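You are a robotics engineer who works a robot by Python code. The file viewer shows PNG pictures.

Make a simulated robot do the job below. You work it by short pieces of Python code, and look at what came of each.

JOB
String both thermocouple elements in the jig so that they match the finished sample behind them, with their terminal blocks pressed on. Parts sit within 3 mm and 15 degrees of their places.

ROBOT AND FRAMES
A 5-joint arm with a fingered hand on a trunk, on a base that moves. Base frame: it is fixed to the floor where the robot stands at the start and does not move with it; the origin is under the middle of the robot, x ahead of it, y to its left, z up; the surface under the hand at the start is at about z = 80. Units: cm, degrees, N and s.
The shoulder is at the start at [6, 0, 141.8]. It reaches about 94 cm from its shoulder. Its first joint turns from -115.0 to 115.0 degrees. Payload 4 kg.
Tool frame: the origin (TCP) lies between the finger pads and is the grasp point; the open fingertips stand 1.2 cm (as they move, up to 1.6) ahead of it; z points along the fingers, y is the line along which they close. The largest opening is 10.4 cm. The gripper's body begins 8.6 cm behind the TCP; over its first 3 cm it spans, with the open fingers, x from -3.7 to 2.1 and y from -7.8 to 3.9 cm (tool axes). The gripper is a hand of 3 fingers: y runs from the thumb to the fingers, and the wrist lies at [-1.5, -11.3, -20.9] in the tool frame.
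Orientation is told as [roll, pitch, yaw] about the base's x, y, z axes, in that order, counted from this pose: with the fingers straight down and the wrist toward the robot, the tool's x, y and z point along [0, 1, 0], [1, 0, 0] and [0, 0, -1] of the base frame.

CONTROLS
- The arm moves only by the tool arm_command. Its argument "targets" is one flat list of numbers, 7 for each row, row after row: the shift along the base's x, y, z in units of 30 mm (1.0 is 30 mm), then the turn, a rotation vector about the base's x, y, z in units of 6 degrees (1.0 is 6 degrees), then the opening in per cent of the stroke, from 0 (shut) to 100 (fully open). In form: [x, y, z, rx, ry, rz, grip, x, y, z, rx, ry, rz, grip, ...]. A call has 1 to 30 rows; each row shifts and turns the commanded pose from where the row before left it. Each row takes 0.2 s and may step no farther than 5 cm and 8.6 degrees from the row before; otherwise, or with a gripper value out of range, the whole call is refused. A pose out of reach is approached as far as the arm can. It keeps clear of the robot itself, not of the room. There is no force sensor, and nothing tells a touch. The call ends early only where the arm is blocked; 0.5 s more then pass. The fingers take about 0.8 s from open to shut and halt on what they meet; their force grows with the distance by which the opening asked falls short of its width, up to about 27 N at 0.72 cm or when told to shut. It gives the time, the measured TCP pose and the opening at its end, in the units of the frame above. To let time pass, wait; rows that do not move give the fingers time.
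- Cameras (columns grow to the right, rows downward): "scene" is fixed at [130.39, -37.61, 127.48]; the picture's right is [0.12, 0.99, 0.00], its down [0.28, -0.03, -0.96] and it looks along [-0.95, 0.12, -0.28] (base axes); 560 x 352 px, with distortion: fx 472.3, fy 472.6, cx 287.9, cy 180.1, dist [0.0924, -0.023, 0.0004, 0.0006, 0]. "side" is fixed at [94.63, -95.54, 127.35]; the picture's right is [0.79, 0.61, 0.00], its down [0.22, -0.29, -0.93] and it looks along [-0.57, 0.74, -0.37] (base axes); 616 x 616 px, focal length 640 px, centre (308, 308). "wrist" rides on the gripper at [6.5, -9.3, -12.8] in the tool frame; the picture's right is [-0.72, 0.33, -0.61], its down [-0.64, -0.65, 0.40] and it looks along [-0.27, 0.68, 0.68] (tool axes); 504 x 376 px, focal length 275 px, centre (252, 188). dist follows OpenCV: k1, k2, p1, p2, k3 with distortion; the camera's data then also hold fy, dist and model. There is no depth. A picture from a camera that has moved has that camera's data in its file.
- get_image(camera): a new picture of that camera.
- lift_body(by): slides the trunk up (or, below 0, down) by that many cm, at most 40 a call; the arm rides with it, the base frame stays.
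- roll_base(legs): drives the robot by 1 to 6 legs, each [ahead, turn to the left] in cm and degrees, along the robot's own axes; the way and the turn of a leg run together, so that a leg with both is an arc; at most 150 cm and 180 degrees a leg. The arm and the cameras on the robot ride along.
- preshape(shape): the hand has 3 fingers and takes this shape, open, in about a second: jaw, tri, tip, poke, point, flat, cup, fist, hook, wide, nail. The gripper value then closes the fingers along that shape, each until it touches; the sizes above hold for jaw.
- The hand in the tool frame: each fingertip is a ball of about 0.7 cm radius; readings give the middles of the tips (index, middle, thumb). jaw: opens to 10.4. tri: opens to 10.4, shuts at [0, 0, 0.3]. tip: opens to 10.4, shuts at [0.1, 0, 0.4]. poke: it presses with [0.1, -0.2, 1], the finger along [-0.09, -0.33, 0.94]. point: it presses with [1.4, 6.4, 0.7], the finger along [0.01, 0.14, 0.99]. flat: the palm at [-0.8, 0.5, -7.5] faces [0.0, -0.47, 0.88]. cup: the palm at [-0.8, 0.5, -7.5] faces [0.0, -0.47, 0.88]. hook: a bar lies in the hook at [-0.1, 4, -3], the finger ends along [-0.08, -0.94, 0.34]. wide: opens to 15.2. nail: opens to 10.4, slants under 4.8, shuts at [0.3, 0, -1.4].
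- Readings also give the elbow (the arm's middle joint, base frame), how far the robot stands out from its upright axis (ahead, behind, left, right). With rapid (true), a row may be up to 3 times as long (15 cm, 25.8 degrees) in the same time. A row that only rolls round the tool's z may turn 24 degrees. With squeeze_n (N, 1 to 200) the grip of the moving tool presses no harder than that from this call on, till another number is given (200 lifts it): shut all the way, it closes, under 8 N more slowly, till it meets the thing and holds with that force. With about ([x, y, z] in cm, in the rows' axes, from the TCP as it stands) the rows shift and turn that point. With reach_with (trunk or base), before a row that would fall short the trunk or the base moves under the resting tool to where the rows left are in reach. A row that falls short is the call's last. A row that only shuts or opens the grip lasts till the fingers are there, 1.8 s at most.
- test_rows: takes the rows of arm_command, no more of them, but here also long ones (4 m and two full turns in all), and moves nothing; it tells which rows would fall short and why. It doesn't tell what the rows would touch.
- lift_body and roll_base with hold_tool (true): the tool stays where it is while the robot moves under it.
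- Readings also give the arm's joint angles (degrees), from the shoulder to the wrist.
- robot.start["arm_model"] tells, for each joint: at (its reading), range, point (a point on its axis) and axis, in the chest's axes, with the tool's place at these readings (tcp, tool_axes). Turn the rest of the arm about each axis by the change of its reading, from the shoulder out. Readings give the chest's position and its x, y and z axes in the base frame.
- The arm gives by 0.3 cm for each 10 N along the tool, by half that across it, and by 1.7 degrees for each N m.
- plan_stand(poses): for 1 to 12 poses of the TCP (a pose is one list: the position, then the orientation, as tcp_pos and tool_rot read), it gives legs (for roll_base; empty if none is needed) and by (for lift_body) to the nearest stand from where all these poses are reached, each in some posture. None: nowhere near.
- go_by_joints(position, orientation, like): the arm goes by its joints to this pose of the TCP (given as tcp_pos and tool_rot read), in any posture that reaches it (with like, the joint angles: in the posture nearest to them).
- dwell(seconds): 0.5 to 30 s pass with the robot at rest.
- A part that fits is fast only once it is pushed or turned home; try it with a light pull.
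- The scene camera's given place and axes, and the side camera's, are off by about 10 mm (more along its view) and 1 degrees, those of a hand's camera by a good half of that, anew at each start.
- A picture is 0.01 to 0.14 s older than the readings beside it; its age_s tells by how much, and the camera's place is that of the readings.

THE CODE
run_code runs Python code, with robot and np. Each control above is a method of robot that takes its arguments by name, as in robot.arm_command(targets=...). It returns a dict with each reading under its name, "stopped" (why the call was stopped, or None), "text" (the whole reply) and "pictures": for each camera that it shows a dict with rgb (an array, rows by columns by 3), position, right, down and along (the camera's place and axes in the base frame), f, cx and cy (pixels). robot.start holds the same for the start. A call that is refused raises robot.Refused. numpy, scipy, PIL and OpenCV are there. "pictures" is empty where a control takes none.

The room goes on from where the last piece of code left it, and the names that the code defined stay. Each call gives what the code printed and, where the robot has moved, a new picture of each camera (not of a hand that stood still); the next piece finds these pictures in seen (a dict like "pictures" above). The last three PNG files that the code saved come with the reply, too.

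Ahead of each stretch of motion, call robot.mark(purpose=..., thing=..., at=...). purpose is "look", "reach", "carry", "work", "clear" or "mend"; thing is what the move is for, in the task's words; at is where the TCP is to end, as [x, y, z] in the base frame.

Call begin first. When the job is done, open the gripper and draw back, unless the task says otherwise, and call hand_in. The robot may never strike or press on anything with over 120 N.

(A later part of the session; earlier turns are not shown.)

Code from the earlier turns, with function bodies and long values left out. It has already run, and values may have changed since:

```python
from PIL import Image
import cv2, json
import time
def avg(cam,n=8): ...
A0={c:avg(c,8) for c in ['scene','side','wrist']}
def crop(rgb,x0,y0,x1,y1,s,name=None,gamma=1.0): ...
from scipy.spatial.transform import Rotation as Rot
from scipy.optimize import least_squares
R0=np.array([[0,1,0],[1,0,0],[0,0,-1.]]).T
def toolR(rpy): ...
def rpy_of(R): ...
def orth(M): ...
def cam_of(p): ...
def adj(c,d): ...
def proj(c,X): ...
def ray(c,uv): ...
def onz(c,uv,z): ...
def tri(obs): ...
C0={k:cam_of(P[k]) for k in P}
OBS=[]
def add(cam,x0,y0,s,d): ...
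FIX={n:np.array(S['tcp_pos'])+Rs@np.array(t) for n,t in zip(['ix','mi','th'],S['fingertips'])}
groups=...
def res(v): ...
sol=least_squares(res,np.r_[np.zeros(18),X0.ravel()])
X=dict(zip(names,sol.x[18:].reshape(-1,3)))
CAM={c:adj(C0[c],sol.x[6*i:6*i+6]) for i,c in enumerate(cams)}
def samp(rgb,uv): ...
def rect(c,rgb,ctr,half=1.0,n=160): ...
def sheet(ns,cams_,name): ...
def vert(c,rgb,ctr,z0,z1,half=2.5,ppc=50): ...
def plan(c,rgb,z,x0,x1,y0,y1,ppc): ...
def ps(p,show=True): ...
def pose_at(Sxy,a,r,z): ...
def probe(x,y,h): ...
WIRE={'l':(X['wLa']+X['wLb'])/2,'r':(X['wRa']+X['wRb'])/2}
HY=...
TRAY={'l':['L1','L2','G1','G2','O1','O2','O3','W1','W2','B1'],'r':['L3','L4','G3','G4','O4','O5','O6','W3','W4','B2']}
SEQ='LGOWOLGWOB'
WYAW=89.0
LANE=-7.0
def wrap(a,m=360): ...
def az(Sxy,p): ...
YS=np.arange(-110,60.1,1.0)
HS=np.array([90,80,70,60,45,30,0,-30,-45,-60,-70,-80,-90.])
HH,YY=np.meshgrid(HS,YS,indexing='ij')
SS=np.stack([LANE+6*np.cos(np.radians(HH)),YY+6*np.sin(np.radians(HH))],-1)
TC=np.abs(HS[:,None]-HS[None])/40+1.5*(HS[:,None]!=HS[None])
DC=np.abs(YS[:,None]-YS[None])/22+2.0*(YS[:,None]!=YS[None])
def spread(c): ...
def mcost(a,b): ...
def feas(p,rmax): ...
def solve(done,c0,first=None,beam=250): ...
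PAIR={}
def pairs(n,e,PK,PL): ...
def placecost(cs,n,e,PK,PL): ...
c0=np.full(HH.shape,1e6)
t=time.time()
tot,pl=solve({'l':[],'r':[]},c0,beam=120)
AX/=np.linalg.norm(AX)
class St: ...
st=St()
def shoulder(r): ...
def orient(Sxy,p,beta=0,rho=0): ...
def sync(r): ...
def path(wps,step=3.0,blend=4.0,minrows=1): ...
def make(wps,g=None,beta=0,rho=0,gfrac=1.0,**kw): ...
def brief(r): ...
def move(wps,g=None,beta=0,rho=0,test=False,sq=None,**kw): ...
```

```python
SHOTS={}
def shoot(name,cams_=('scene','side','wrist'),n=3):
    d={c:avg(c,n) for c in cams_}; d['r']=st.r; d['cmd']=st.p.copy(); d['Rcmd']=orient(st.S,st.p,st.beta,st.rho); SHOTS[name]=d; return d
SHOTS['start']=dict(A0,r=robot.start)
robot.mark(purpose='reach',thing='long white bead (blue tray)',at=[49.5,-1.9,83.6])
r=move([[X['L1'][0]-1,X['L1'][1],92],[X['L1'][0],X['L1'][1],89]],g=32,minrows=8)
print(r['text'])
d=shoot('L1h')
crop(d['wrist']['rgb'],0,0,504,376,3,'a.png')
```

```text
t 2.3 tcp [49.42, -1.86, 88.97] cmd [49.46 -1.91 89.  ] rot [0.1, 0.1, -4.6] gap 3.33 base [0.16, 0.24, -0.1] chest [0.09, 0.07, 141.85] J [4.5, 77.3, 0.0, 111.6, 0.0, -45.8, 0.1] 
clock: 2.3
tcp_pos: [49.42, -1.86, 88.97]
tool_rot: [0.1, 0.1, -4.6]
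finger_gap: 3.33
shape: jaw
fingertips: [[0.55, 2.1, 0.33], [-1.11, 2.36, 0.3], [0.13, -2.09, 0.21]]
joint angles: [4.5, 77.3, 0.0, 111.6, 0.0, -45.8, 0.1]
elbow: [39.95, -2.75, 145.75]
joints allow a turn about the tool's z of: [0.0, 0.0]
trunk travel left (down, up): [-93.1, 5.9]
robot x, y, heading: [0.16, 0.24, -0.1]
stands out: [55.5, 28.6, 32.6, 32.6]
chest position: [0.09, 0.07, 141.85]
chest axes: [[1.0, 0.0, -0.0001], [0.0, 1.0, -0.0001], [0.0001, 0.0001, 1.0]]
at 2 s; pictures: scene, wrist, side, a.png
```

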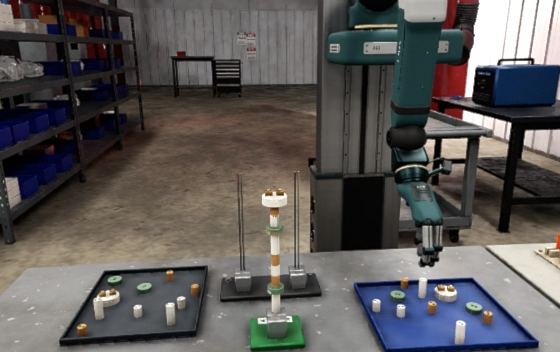

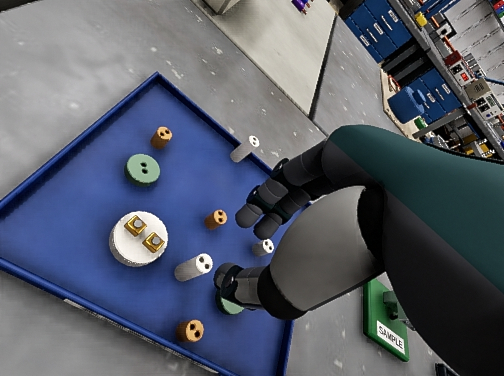

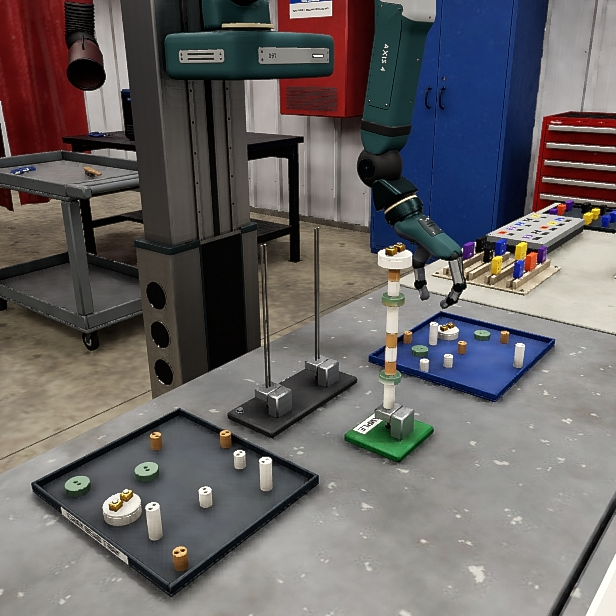

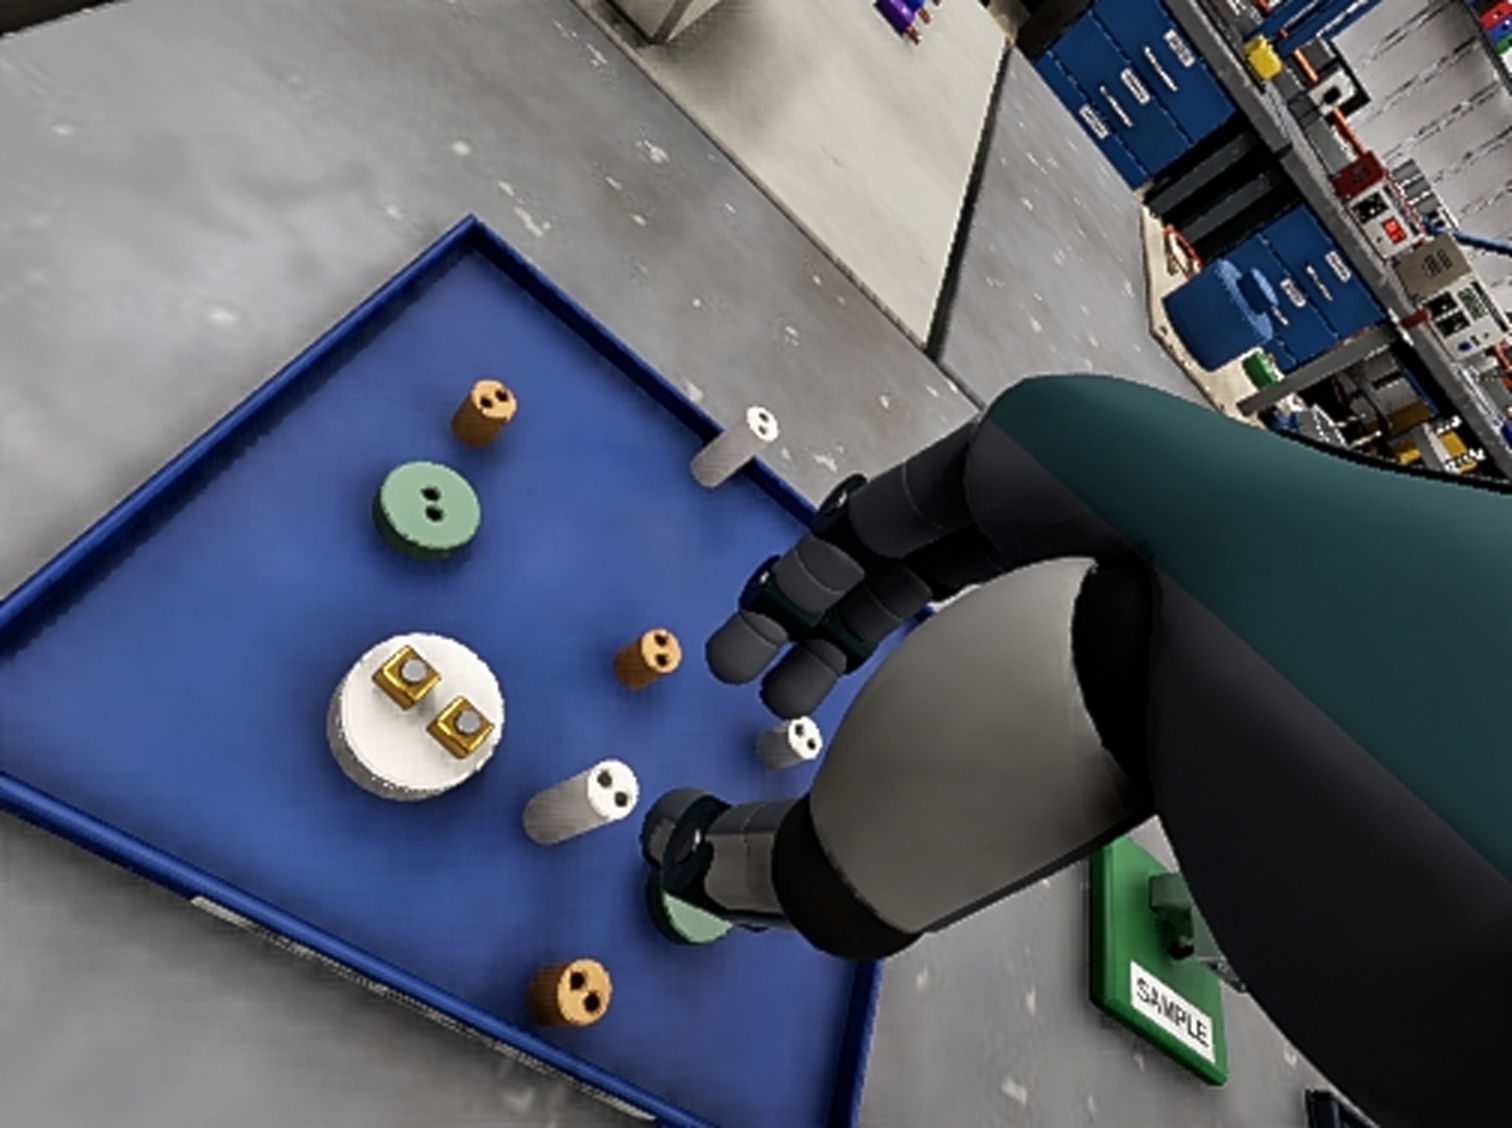

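```python
DIM={'L':(0.7,3.8),'O':(0.7,1.9),'W':(0.7,1.9),'G':(1.4,1.0),'B':(2.0,1.4)}
HSP=0.32; HR=0.21
def gray(rgb): return rgb.astype(np.float32)@np.array([0.4,0.45,0.15],np.float32)
def fit_holes(c,rgb,ctr,yaw,kind,mask_fn=None,search=True,hsp=None,hr=None,sig=0.55):
    hsp=hsp or HSP; hr=hr or HR
    g=gray(rgb); rad=0.6 if kind!='G' else 0.85
    u0=proj(c,ctr); ppc=c['f']/((ctr-c['t'])@c['R'][:,2]); h=int(ppc*(rad+0.9))+4
    x0,y0=int(u0[0])-h,int(u0[1])-h; x0=max(x0,0);y0=max(y0,0); x1=min(x0+2*h,g.shape[1]); y1=min(y0+2*h,g.shape[0]); sub=g[y0:y1,x0:x1]; ss=4
    U,V=np.meshgrid(x0+(np.arange((x1-x0)*ss)+.5)/ss,y0+(np.arange((y1-y0)*ss)+.5)/ss)
    Wd=onz(c,np.stack([U,V],-1),ctr[2])[...,:2]; Wp=Wd.reshape(y1-y0,ss,x1-x0,ss,2).mean((1,3))
    extra=np.ones(sub.shape,bool) if mask_fn is None else mask_fn[y0:y1,x0:x1]
    def model(p):
        d=hsp*np.array([np.cos(np.radians(p[2])),np.sin(np.radians(p[2]))]); ms=[]
        for s in (1,-1):
            m=np.clip(0.5+(hr-np.linalg.norm(Wd-p[:2]-s*d,axis=-1))*ppc*ss*0.7,0,1).astype(np.float32)
            ms.append(cv2.resize(cv2.GaussianBlur(m,(0,0),sig*ss),(x1-x0,y1-y0),interpolation=cv2.INTER_AREA))
        return ms
    def resid(p,mask):
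        a,b=model(p); A=np.stack([np.ones(mask.sum()),(a+b)[mask]],1); co=np.linalg.lstsq(A,sub[mask],rcond=None)[0]
        return A@co-sub[mask],co
    p=np.array([ctr[0],ctr[1],yaw],float)
    if search:
        best=None
        for dx in np.arange(-.45,.46,.15):
            for dy in np.arange(-.45,.46,.15):
                for dyaw in (-30,0,30):
                    q=p+[dx,dy,dyaw]; mask=(np.linalg.norm(Wp-q[:2],axis=-1)<rad)&extra
                    if mask.sum()<10: continue
                    r_,co=resid(q,mask); sc=np.var(r_)/(np.var(sub[mask])+1e-6)+(co[1]>0)*2
                    if best is None or sc<best[0]: best=(sc,q)
        p=best[1]
    for it in range(3):
        mask=(np.linalg.norm(Wp-p[:2],axis=-1)<rad)&extra
        s=least_squares(lambda q:resid(q,mask)[0],p,x_scale=[.05,.05,5],diff_step=None,jac=lambda q:np.stack([(resid(q+e,mask)[0]-resid(q-e,mask)[0])/(2*e.sum()) for e in np.diag([.01,.01,1.])],1)); p=s.x
    r_,co=resid(p,mask)
    return np.array([p[0],p[1],ctr[2]]),p[2]%180,np.var(r_)/np.var(sub[mask])
def wcam(shot): return adj(cam_of(shot['wrist']),WD)
WD=sol.x[12:18].copy()
d=SHOTS['L1h']; c=wcam(d)
HY['L2']=25; HY['O3']=155
FH={}
for n in ['L1','L2','G2','O1','O2','O3','W2']:
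    q,yw,e=fit_holes(c,d['wrist']['rgb'],X[n],HY[n],n[0]); FH[n]=(q,yw); print(n,q,q-X[n],round(yw,1),round(e,2))
for hs in (0.30,0.32,0.34,0.36):
    print(hs,[[round(np.mean([fit_holes(c,d['wrist']['rgb'],FH[n][0],FH[n][1],n[0],search=False,hsp=hs,hr=hr,sig=sg)[2] for n in ['L1','O1','G2']]),3) for hr in (0.18,0.2,0.22)] for sg in (0.3,0.55)])
def tips(r): return np.array(r['tcp_pos'])+np.array(r['fingertips'])@toolR(r['tool_rot']).T
class View:
    def __init__(s,rgb,c,ctr,half,sc,gamma=1.0):
        u=proj(c,ctr) if len(ctr)==3 else np.array(ctr); s.x0=int(np.clip(u[0]-half,0,rgb.shape[1]-2*half)); s.y0=int(np.clip(u[1]-half,0,rgb.shape[0]-2*half)); s.sc=sc; s.c=c
        s.a=crop(rgb,s.x0,s.y0,s.x0+2*half,s.y0+2*half,sc,None,gamma).copy()
    def px(s,uv): return (np.asarray(uv)-[s.x0,s.y0])*s.sc
    def line(s,W,col=(255,0,0),closed=False):
        cv2.polylines(s.a,[np.round((s.px(proj(s.c,W))-0.5)*16).astype(np.int32)],closed,col,1,cv2.LINE_AA,4)
    def circ(s,ctr,r,col=(255,0,0),ax=(0,0,1)):
        ax=np.array(ax,float); e1=np.cross(ax,[1,0.01,0.02]); e1/=np.linalg.norm(e1); e2=np.cross(ax,e1); t=np.linspace(0,2*np.pi,48)[:,None]
        s.line(ctr+r*(np.cos(t)*e1+np.sin(t)*e2),col)
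    def ball(s,ctr,r,col=(255,255,0)):
        a=ctr-s.c['t']; s.circ(ctr,r,col,a/np.linalg.norm(a))
v=View(d['wrist']['rgb'],c,(235,250),60,10,0.6)
for t in tips(d['r']): v.ball(t,0.7)
for n,(q,yw) in FH.items():
    v.circ(q,DIM[n[0]][0]); v.circ(q-[0,0,DIM[n[0]][1]],DIM[n[0]][0]); e=HSP*np.array([np.cos(np.radians(yw)),np.sin(np.radians(yw)),0]); v.circ(q+e,HR); v.circ(q-e,HR)
Image.fromarray(v.a).save('a.png'); print(v.x0,v.y0)
vs=[]
for k in ('scene','side'):
    v=View(d[k]['rgb'],CAM[k],np.array(d['r']['tcp_pos']),25,14,0.7)
    for t in tips(d['r']): v.ball(t,0.7)
    vs.append(v.a); print(v.x0,v.y0)
Image.fromarray(np.hstack(vs)).save('b.png')
```

```text
L1 [49.246 -1.898 84.031] [-0.215  0.012  0.   ] 70.3 0.06
L2 [64.207 -1.689 84.043] [-0.208  0.024  0.   ] 14.5 0.13
G2 [55.012  5.521 81.234] [-0.232 -0.001  0.   ] 38.2 0.06
O1 [45.421 -4.029 82.147] [-0.256  0.029  0.   ] 64.5 0.07
O2 [54.787 -2.322 82.143] [-0.206 -0.03   0.   ] 25.8 0.07
O3 [58.834  6.008 82.142] [-0.256  0.032  0.   ] 159.9 0.06
W2 [55.252 -8.289 82.144] [-0.197 -0.004  0.   ] 73.1 0.08
0.3 [[np.float64(0.142), np.float64(0.093), np.float64(0.09)], [np.float64(0.122), np.float64(0.084), np.float64(0.084)]]
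0.32 [[np.float64(0.124), np.float64(0.074), np.float64(0.075)], [np.float64(0.107), np.float64(0.069), np.float64(0.07)]]
0.34 [[np.float64(0.147), np.float64(0.099), np.float64(0.1)], [np.float64(0.127), np.float64(0.091), np.float64(0.092)]]
0.36 [[np.float64(0.205), np.float64(0.163), np.float64(0.161)], [np.float64(0.181), np.float64(0.148), np.float64(0.146)]]
175 190
399 230
410 271
at 2 s; pictures: a.png, b.png
```

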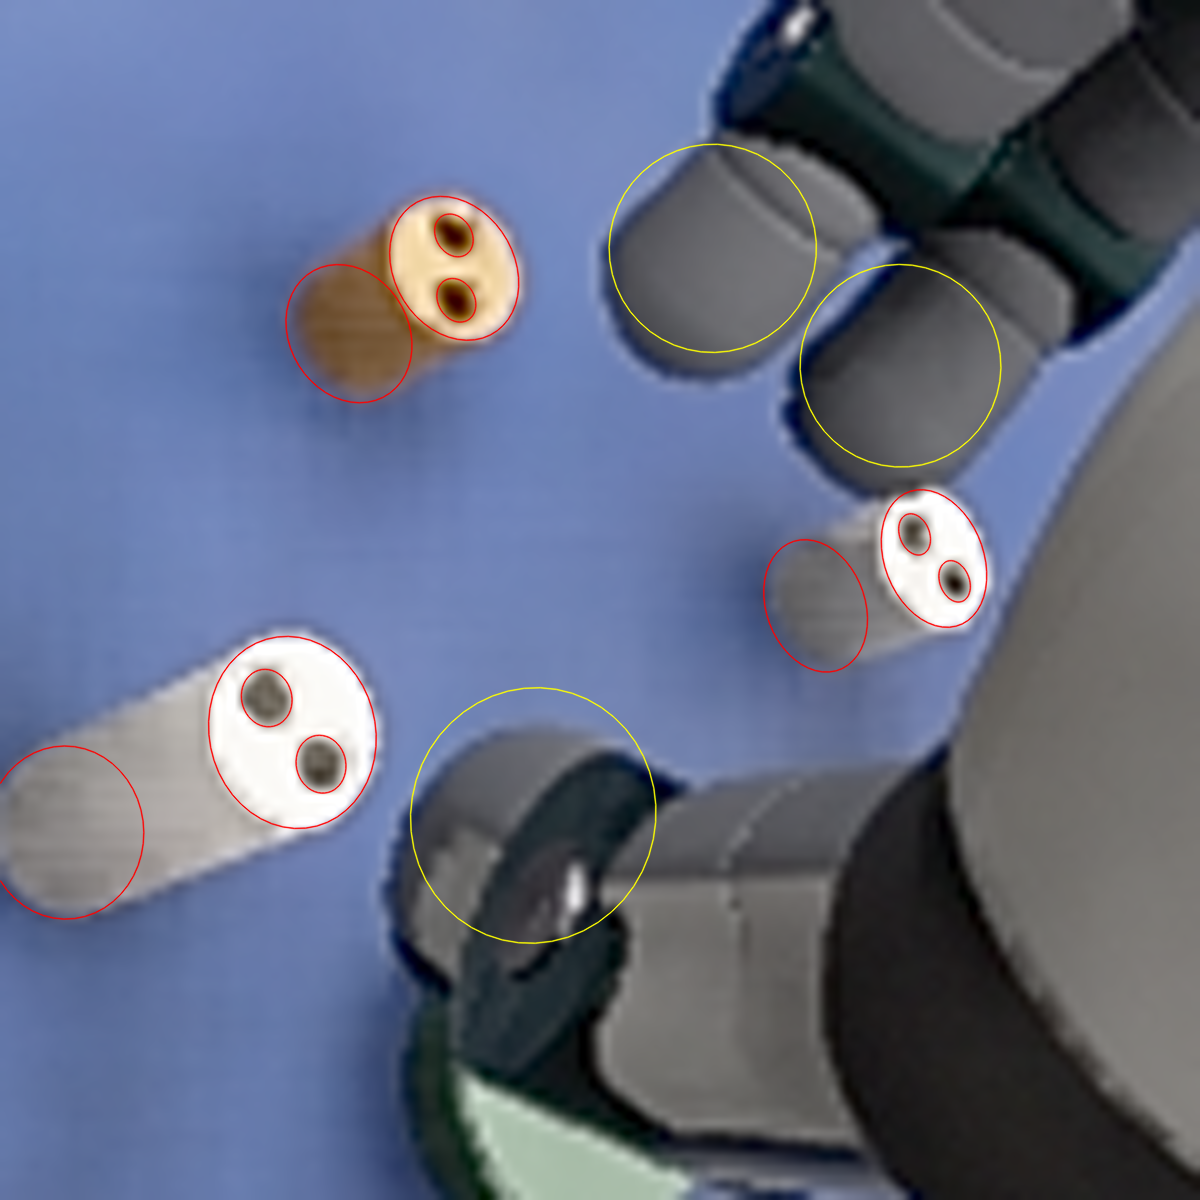

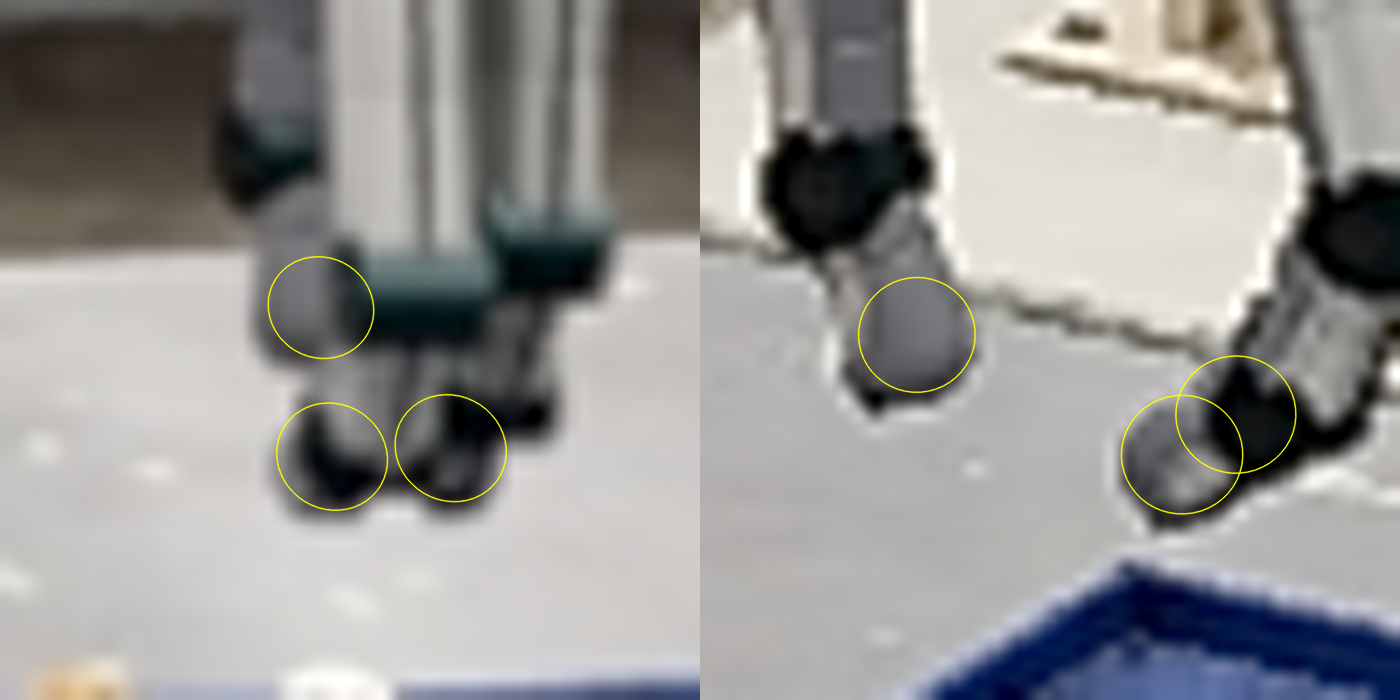

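```python
# general bundle adjustment: observations are (shot, camera, point, pixel, sigma)
OB=[('start',c_,k if k not in FIX else ('tip',['ix','mi','th'].index(k)),uv,0.3 if (k not in FIX and k[0]!='t') else 0.7) for c_,k,uv in OBS]
for n,(q,yw) in FH.items(): OB.append(('L1h','wrist',n,proj(c,q),0.15)); HY[n]=yw
for i,uv in enumerate([(245.3,217.7),(264.3,229.5),(226.3,275.7)]): OB.append(('L1h','wrist',('tip',i),np.array(uv),0.8))
for i,uv in enumerate([(450,468),(335,468),(310,312)]): OB.append(('L1h','scene',('tip',i),np.array(uv)/14+[399,230],0.6))
for i,uv in [(1,(480,462)),(2,(212,345))]: OB.append(('L1h','side',('tip',i),np.array(uv)/14+[410,271],0.6))
for k,uv in dict(s1b=(414,670),s1a=(468,720),tC=(472,216)).items(): OB.append(('L1h','wrist',k,np.array(uv)/3,0.5))
def pert(shot,e):
    p=np.array(shot['r']['tcp_pos']); Rr=Rot.from_rotvec(np.radians(e[3:])).as_matrix()
    return lambda W:(np.asarray(W)-p)@Rr.T+p+e[:3], Rr
ERR={}
def ba(verbose=True):
    global CAM,WD
    shots=sorted({o[0] for o in OB if o[1]=='wrist' or isinstance(o[2],tuple)}); pn=sorted({o[2] for o in OB if isinstance(o[2],str)})
    ns=len(shots); W0={s:cam_of(SHOTS[s]['wrist']) for s in shots}; T0={s:tips(SHOTS[s]['r']) for s in shots}
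    byc={}
    for o in OB: byc.setdefault((o[0] if (o[1]=='wrist' or isinstance(o[2],tuple)) else None,o[1]),[]).append(o)
    def unpack(v):
        cs={k:adj(C0[k],v[6*i:6*i+6]) for i,k in enumerate(['scene','side'])}
        return cs,v[12:18],dict(zip(shots,v[18:18+6*ns].reshape(-1,6))),dict(zip(pn,v[18+6*ns:].reshape(-1,3)))
    def f(v,detail=False):
        cs,wd,E,Xp=unpack(v); r=[]; det=[]
        for (s,cn),os_ in byc.items():
            if s: fn,Rr=pert(SHOTS[s],E[s])
            if cn=='wrist': cc=adj(W0[s],wd); cc['t']=fn(cc['t']); cc['R']=Rr@cc['R']
            else: cc=cs[cn]
            W=np.array([Xp[o[2]] if isinstance(o[2],str) else fn(T0[s][o[2][1]]) for o in os_])
            e=proj(cc,W)-np.array([o[3] for o in os_]); r.append((e/np.array([o[4] for o in os_])[:,None]).ravel())
            if detail: det+=[(o[0],o[1],o[2],np.round(x,1).tolist()) for o,x in zip(os_,e) if np.abs(x).max()>2*o[4]]
        r+= [v[:12]/np.array([.7,.7,1.2,.7,.7,.7]*2),v[12:18]/0.4,(v[18:18+6*ns].reshape(-1,6)/([.04]*3+[.1]*3)).ravel()]
        for g in groups:
            z=np.array([Xp[n][2] for n in g]); r.append((z-z.mean())/0.015)
        r.append([(Xp['L1'][2]-Xp['O1'][2]-1.9)/0.03,(Xp['O1'][2]-Xp['G1'][2]-0.9)/0.03])
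        for a in 'LR':
            for b in 'ab': r.append((Xp['w'+a+b][:2]-Xp['b'+a+b][:2])/0.1)
        return det if detail else np.concatenate(r)
    v0=np.r_[BAV[:18],np.concatenate([ERR.get(s,np.zeros(6)) for s in shots]),np.concatenate([X[n] for n in pn])]
    s_=least_squares(f,v0,loss='soft_l1',f_scale=2.0); cs,wd,E,Xp=unpack(s_.x)
    BAV[:]=s_.x[:18]; CAM.update(cs); WD=wd; ERR.update(E); X.update(Xp)
    X['B1']=(X['s1a']+X['s1b'])/2; X['B2']=(X['s2a']+X['s2b'])/2
    WIRE.update({'l':(X['wLa']+X['wLb'])/2,'r':(X['wRa']+X['wRb'])/2})
    if verbose:
        print('cost',s_.cost,len(s_.fun)); print(BAV.reshape(3,6)); print({k:np.round(e,2).tolist() for k,e in E.items()}); print(f(s_.x,True)); print(WIRE,X['O1'],X['L1'])
BAV=sol.x[:18].copy()
t=time.time(); ba(); print(time.time()-t)
vs=[]
for s,ctr in (('start',(240,270)),('L1h',(240,240))):
    v=View(SHOTS[s]['wrist']['rgb'],wcam(SHOTS[s]),ctr,105 if s=='start' else 70,4 if s=='start' else 6,0.6)
    for t in tips(SHOTS[s]['r']): v.ball(t,0.7)
    vs.append(v.a)
Image.fromarray(np.hstack(vs)).save('a.png')
Image.fromarray(np.hstack([crop(d['scene']['rgb'],390,190,470,280,9,None,0.7),crop(d['side']['rgb'],395,225,475,315,9,None,0.7)])).save('b.png')
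```

```text
cost 28.6403668502438 310
[[ 0.328 -0.555  1.353  0.387 -0.322  0.227]
 [ 0.46   0.788  1.921  0.331 -0.068  0.437]
 [ 0.253 -0.479 -0.062 -0.264  0.282  0.097]]
{'L1h': [0.02, -0.01, 0.01, 0.01, -0.03, 0.01], 'start': [-0.01, 0.0, -0.01, -0.01, 0.03, -0.03]}
[('start', 'side', 's1b', [0.3, -0.6])]
{'l': array([ 42.272, -25.328, 104.541]), 'r': array([ 42.094, -36.228, 104.515])} [45.636 -3.979 82.307] [49.433 -1.858 84.189]
1.1889190673828125
at 2 s; pictures: a.png, b.png
```

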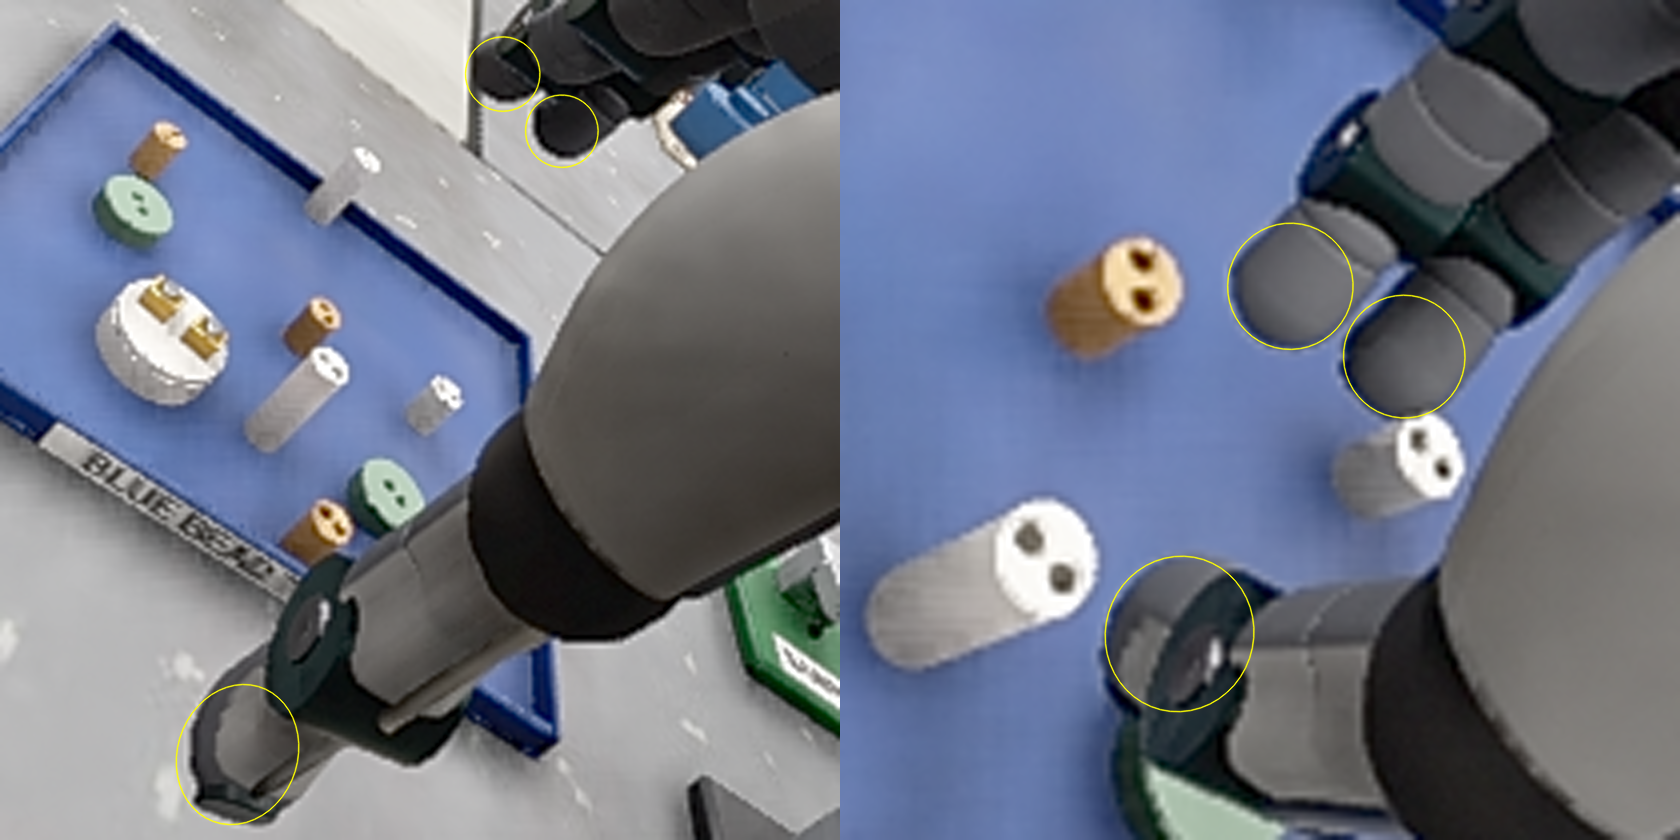

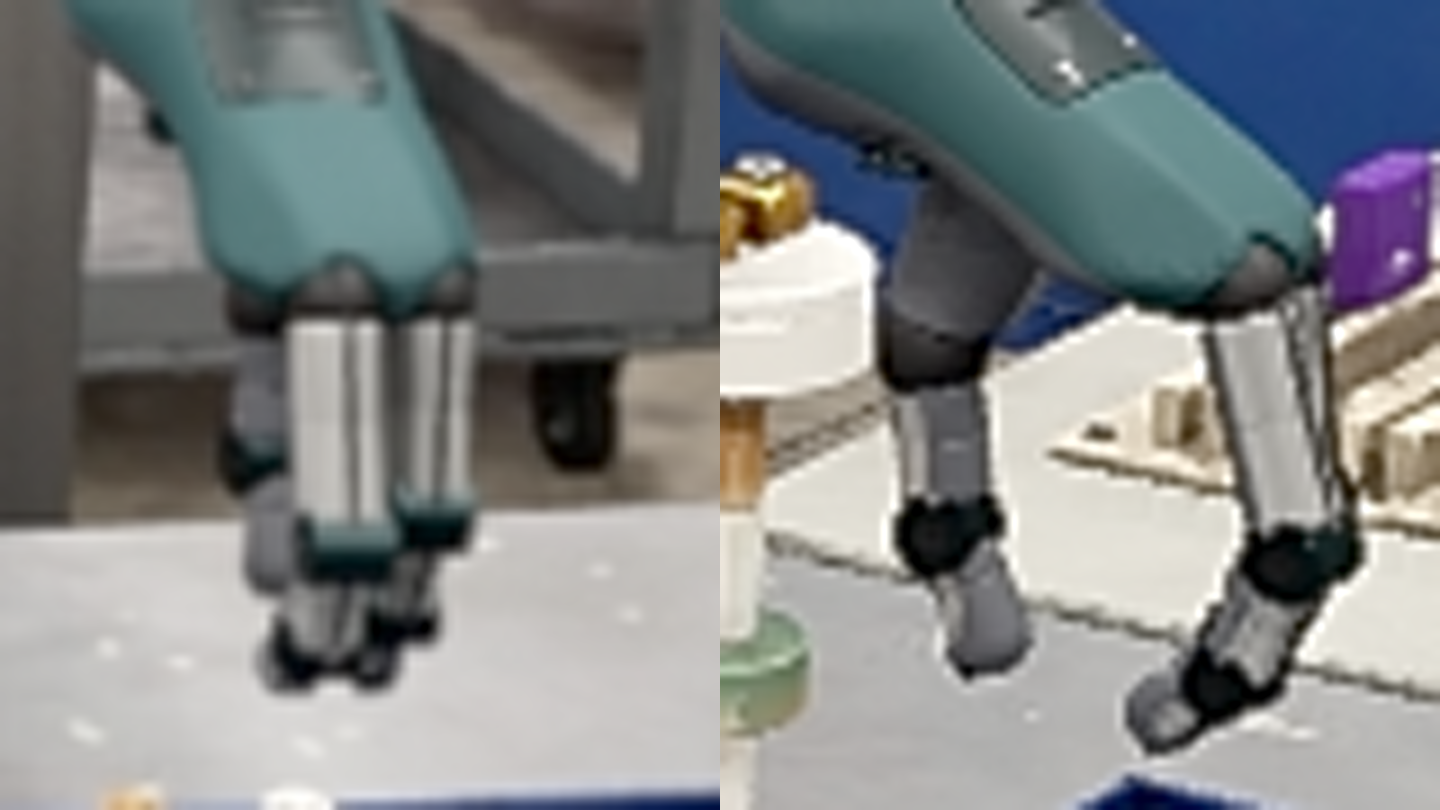

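```python
NEST=np.array([-0.2,0.08])
def tcp_for(q,z,off=None):
    off=NEST if off is None else off; p=np.array([q[0],q[1],z])
    for i in range(3):
        R=orient(st.S,p); p=np.array([q[0],q[1],z])-R[:,0]*off[0]-R[:,1]*off[1]
    return p
def drawpart(v,q,yw,kind,col=(255,0,0),ax=np.array([0,0,1.])):
    r_,h=DIM[kind]; v.circ(q,r_,col,ax); v.circ(q-ax*h,r_,col,ax)
    if kind!='B':
        e=HSP*np.array([np.cos(np.radians(yw)),np.sin(np.radians(yw)),0]); v.circ(q+e,HR,col,ax); v.circ(q-e,HR,col,ax)
def show(d,parts=(),name='a.png',extra=None,ctr=None,tipsOn=True):
    p=np.array(d['r']['tcp_pos']) if ctr is None else ctr; vs=[]
    for k,h,s in (('wrist',48,8),('scene',16,12),('side',24,8)):
        v=View(d[k]['rgb'],wcam(d) if k=='wrist' else CAM[k],p-[0,0,1.0],h,s if k=='wrist' else s*1,0.7)
        if tipsOn:
            for t in tips(d['r']): v.ball(t,0.7)
        for a in parts: drawpart(v,*a)
        if extra: extra(v)
        vs.append(v.a)
    Image.fromarray(np.hstack([vs[0],np.vstack(vs[1:])])).save(name)
p=tcp_for(X['L1'],X['L1'][2]-0.52)
r=move([p],g=25,step=1.6)
d=shoot('L1g'); print(r['fingertips'])
q,yw,e=fit_holes(wcam(d),d['wrist']['rgb'],X['L1'],HY['L1'],'L'); print(q,yw,e,'in tool',(q-r['tcp_pos'])@toolR(r['tool_rot']))
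show(d,[(X['L1'],HY['L1'],'L')])
```

```text
t 4.0 tcp [49.39, -1.76, 83.7] cmd [49.368 -1.652 83.669] rot [0.1, 0.1, -4.5] gap 2.54 base [0.16, 0.24, -0.1] chest [0.08, 0.07, 141.85] J [4.3, 86.3, 0.0, 103.1, 0.0, -46.3, 0.3] 
[[0.53, 2.06, 0.34], [-1.09, 2.0, 0.39], [0.06, -2.06, 0.3]]
[49.423 -1.809 84.189] 72.86722421519396 0.10088625664845688 in tool [-0.046  0.035 -0.49 ]
at 4 s; pictures: scene, wrist, side, a.png
```

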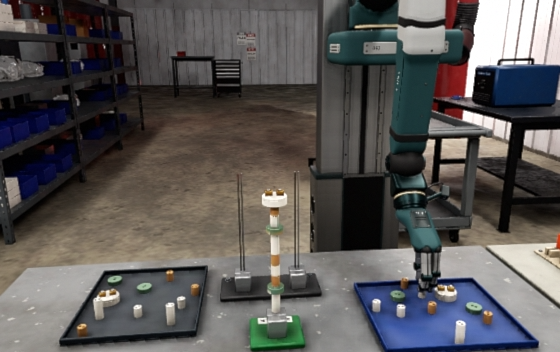

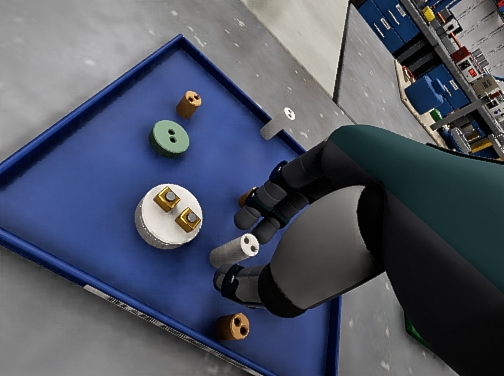

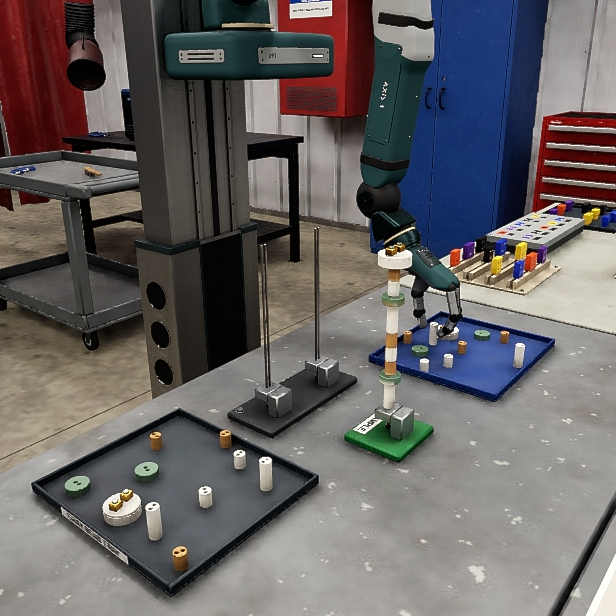

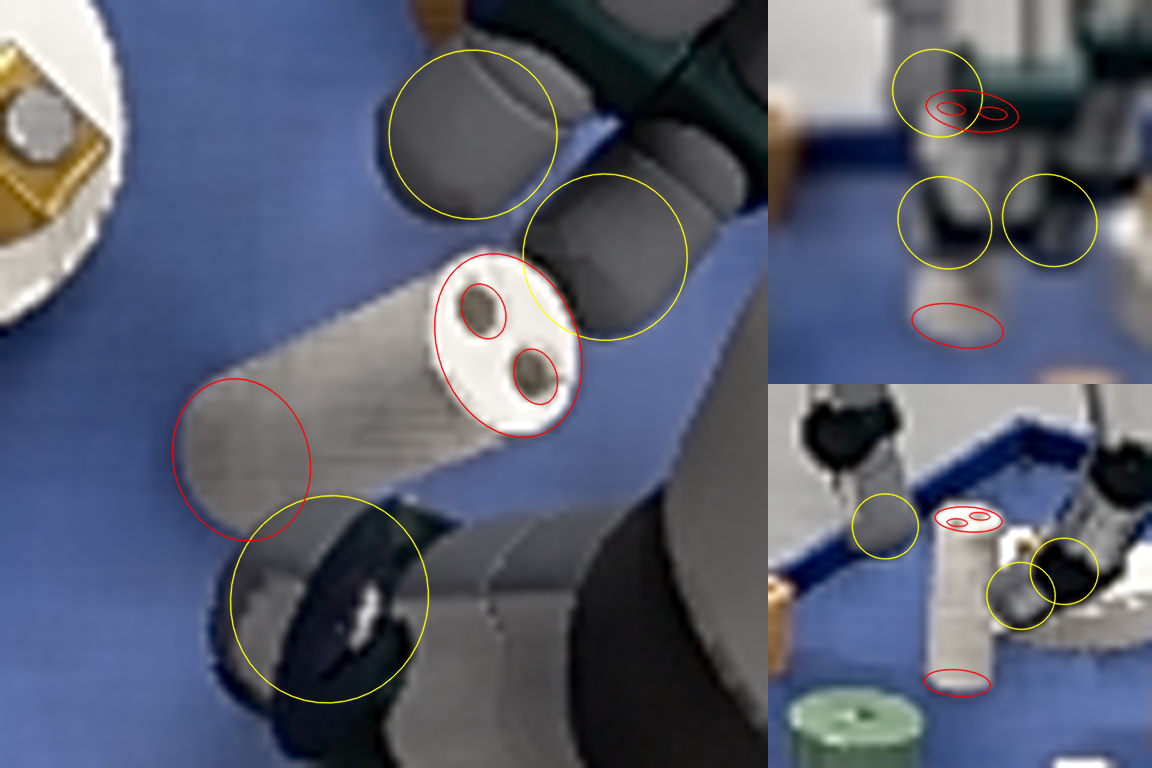

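```python
def addshot(name,ns,thr=0.2):
    d=SHOTS[name]; c=wcam(d); out={}
    for n in ns:
        u=proj(c,X[n])
        if not(8<u[0]<496 and 8<u[1]<368) or (X[n]-c['t'])@c['R'][:,2]<5: continue
        q,yw,e=fit_holes(c,d['wrist']['rgb'],X[n],HY[n],n[0]); out[n]=(q,yw,e)
        print(n,q-X[n],round(yw,1),round(e,2),'' if e<thr else 'skip')
        if e<thr: OB.append((name,'wrist',n,proj(c,q),0.15))
    return out
addshot('L1g',['L1','L2','G2','O1','O3']); ba()
def grip(g,sq=None,n=1):
    r=robot.arm_command(targets=[0,0,0,0,0,0,float(g)]*n,**({'squeeze_n':sq} if sq else {})); st.g=g; st.r=r; st.log.append(r['text']); brief(r); print(r['fingertips']); return r
r=grip(0,5)
d=shoot('L1c')
q,yw,e=fit_holes(wcam(d),d['wrist']['rgb'],X['L1'],HY['L1'],'L'); print(q,yw,e,'in tool',(q-r['tcp_pos'])@toolR(r['tool_rot']))
show(d,[(X['L1'],HY['L1'],'L')])
```

```text
L1 [-0.011  0.048  0.   ] 72.9 0.1 
L2 [-0.118  0.055  0.   ] 17.6 0.19 
G2 [-0.037 -0.008  0.   ] 39.3 0.08 
O1 [0.027 0.036 0.   ] 64.7 0.15 
O3 [-0.081 -0.015  0.   ] 158.6 0.1 
cost 30.274101906656185 326
[[ 0.269 -0.555  1.063  0.392 -0.331  0.227]
 [ 0.422  0.83   1.596  0.333 -0.072  0.437]
 [ 0.263 -0.492 -0.127 -0.266  0.264  0.128]]
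{'L1g': [-0.02, 0.0, 0.03, 0.03, -0.03, -0.01], 'L1h': [0.04, -0.01, -0.02, -0.02, -0.01, 0.02], 'start': [-0.02, 0.01, -0.01, -0.02, 0.04, -0.03]}
[('start', 'side', 's1b', [0.3, -0.6])]
{'l': array([ 42.278, -25.399, 104.561]), 'r': array([ 42.101, -36.332, 104.534])} [45.649 -3.99  82.261] [49.458 -1.858 84.145]
t 5.5 tcp [49.39, -1.76, 83.71] cmd [49.368 -1.652 83.669] rot [0.1, 0.1, -4.5] gap 0.46 base [0.16, 0.24, -0.1] chest [0.09, 0.07, 141.85] J [4.3, 86.3, 0.0, 103.1, 0.0, -46.3, 0.2] 
[[0.57, 0.8, 0.35], [-1.03, 0.79, 0.43], [-0.05, -1.44, 0.32]]
[49.194 -2.02  84.145] 74.64261585087957 0.7704576461111612 in tool [-0.274 -0.176 -0.435]
at 5 s; pictures: scene, wrist, side, a.png
```

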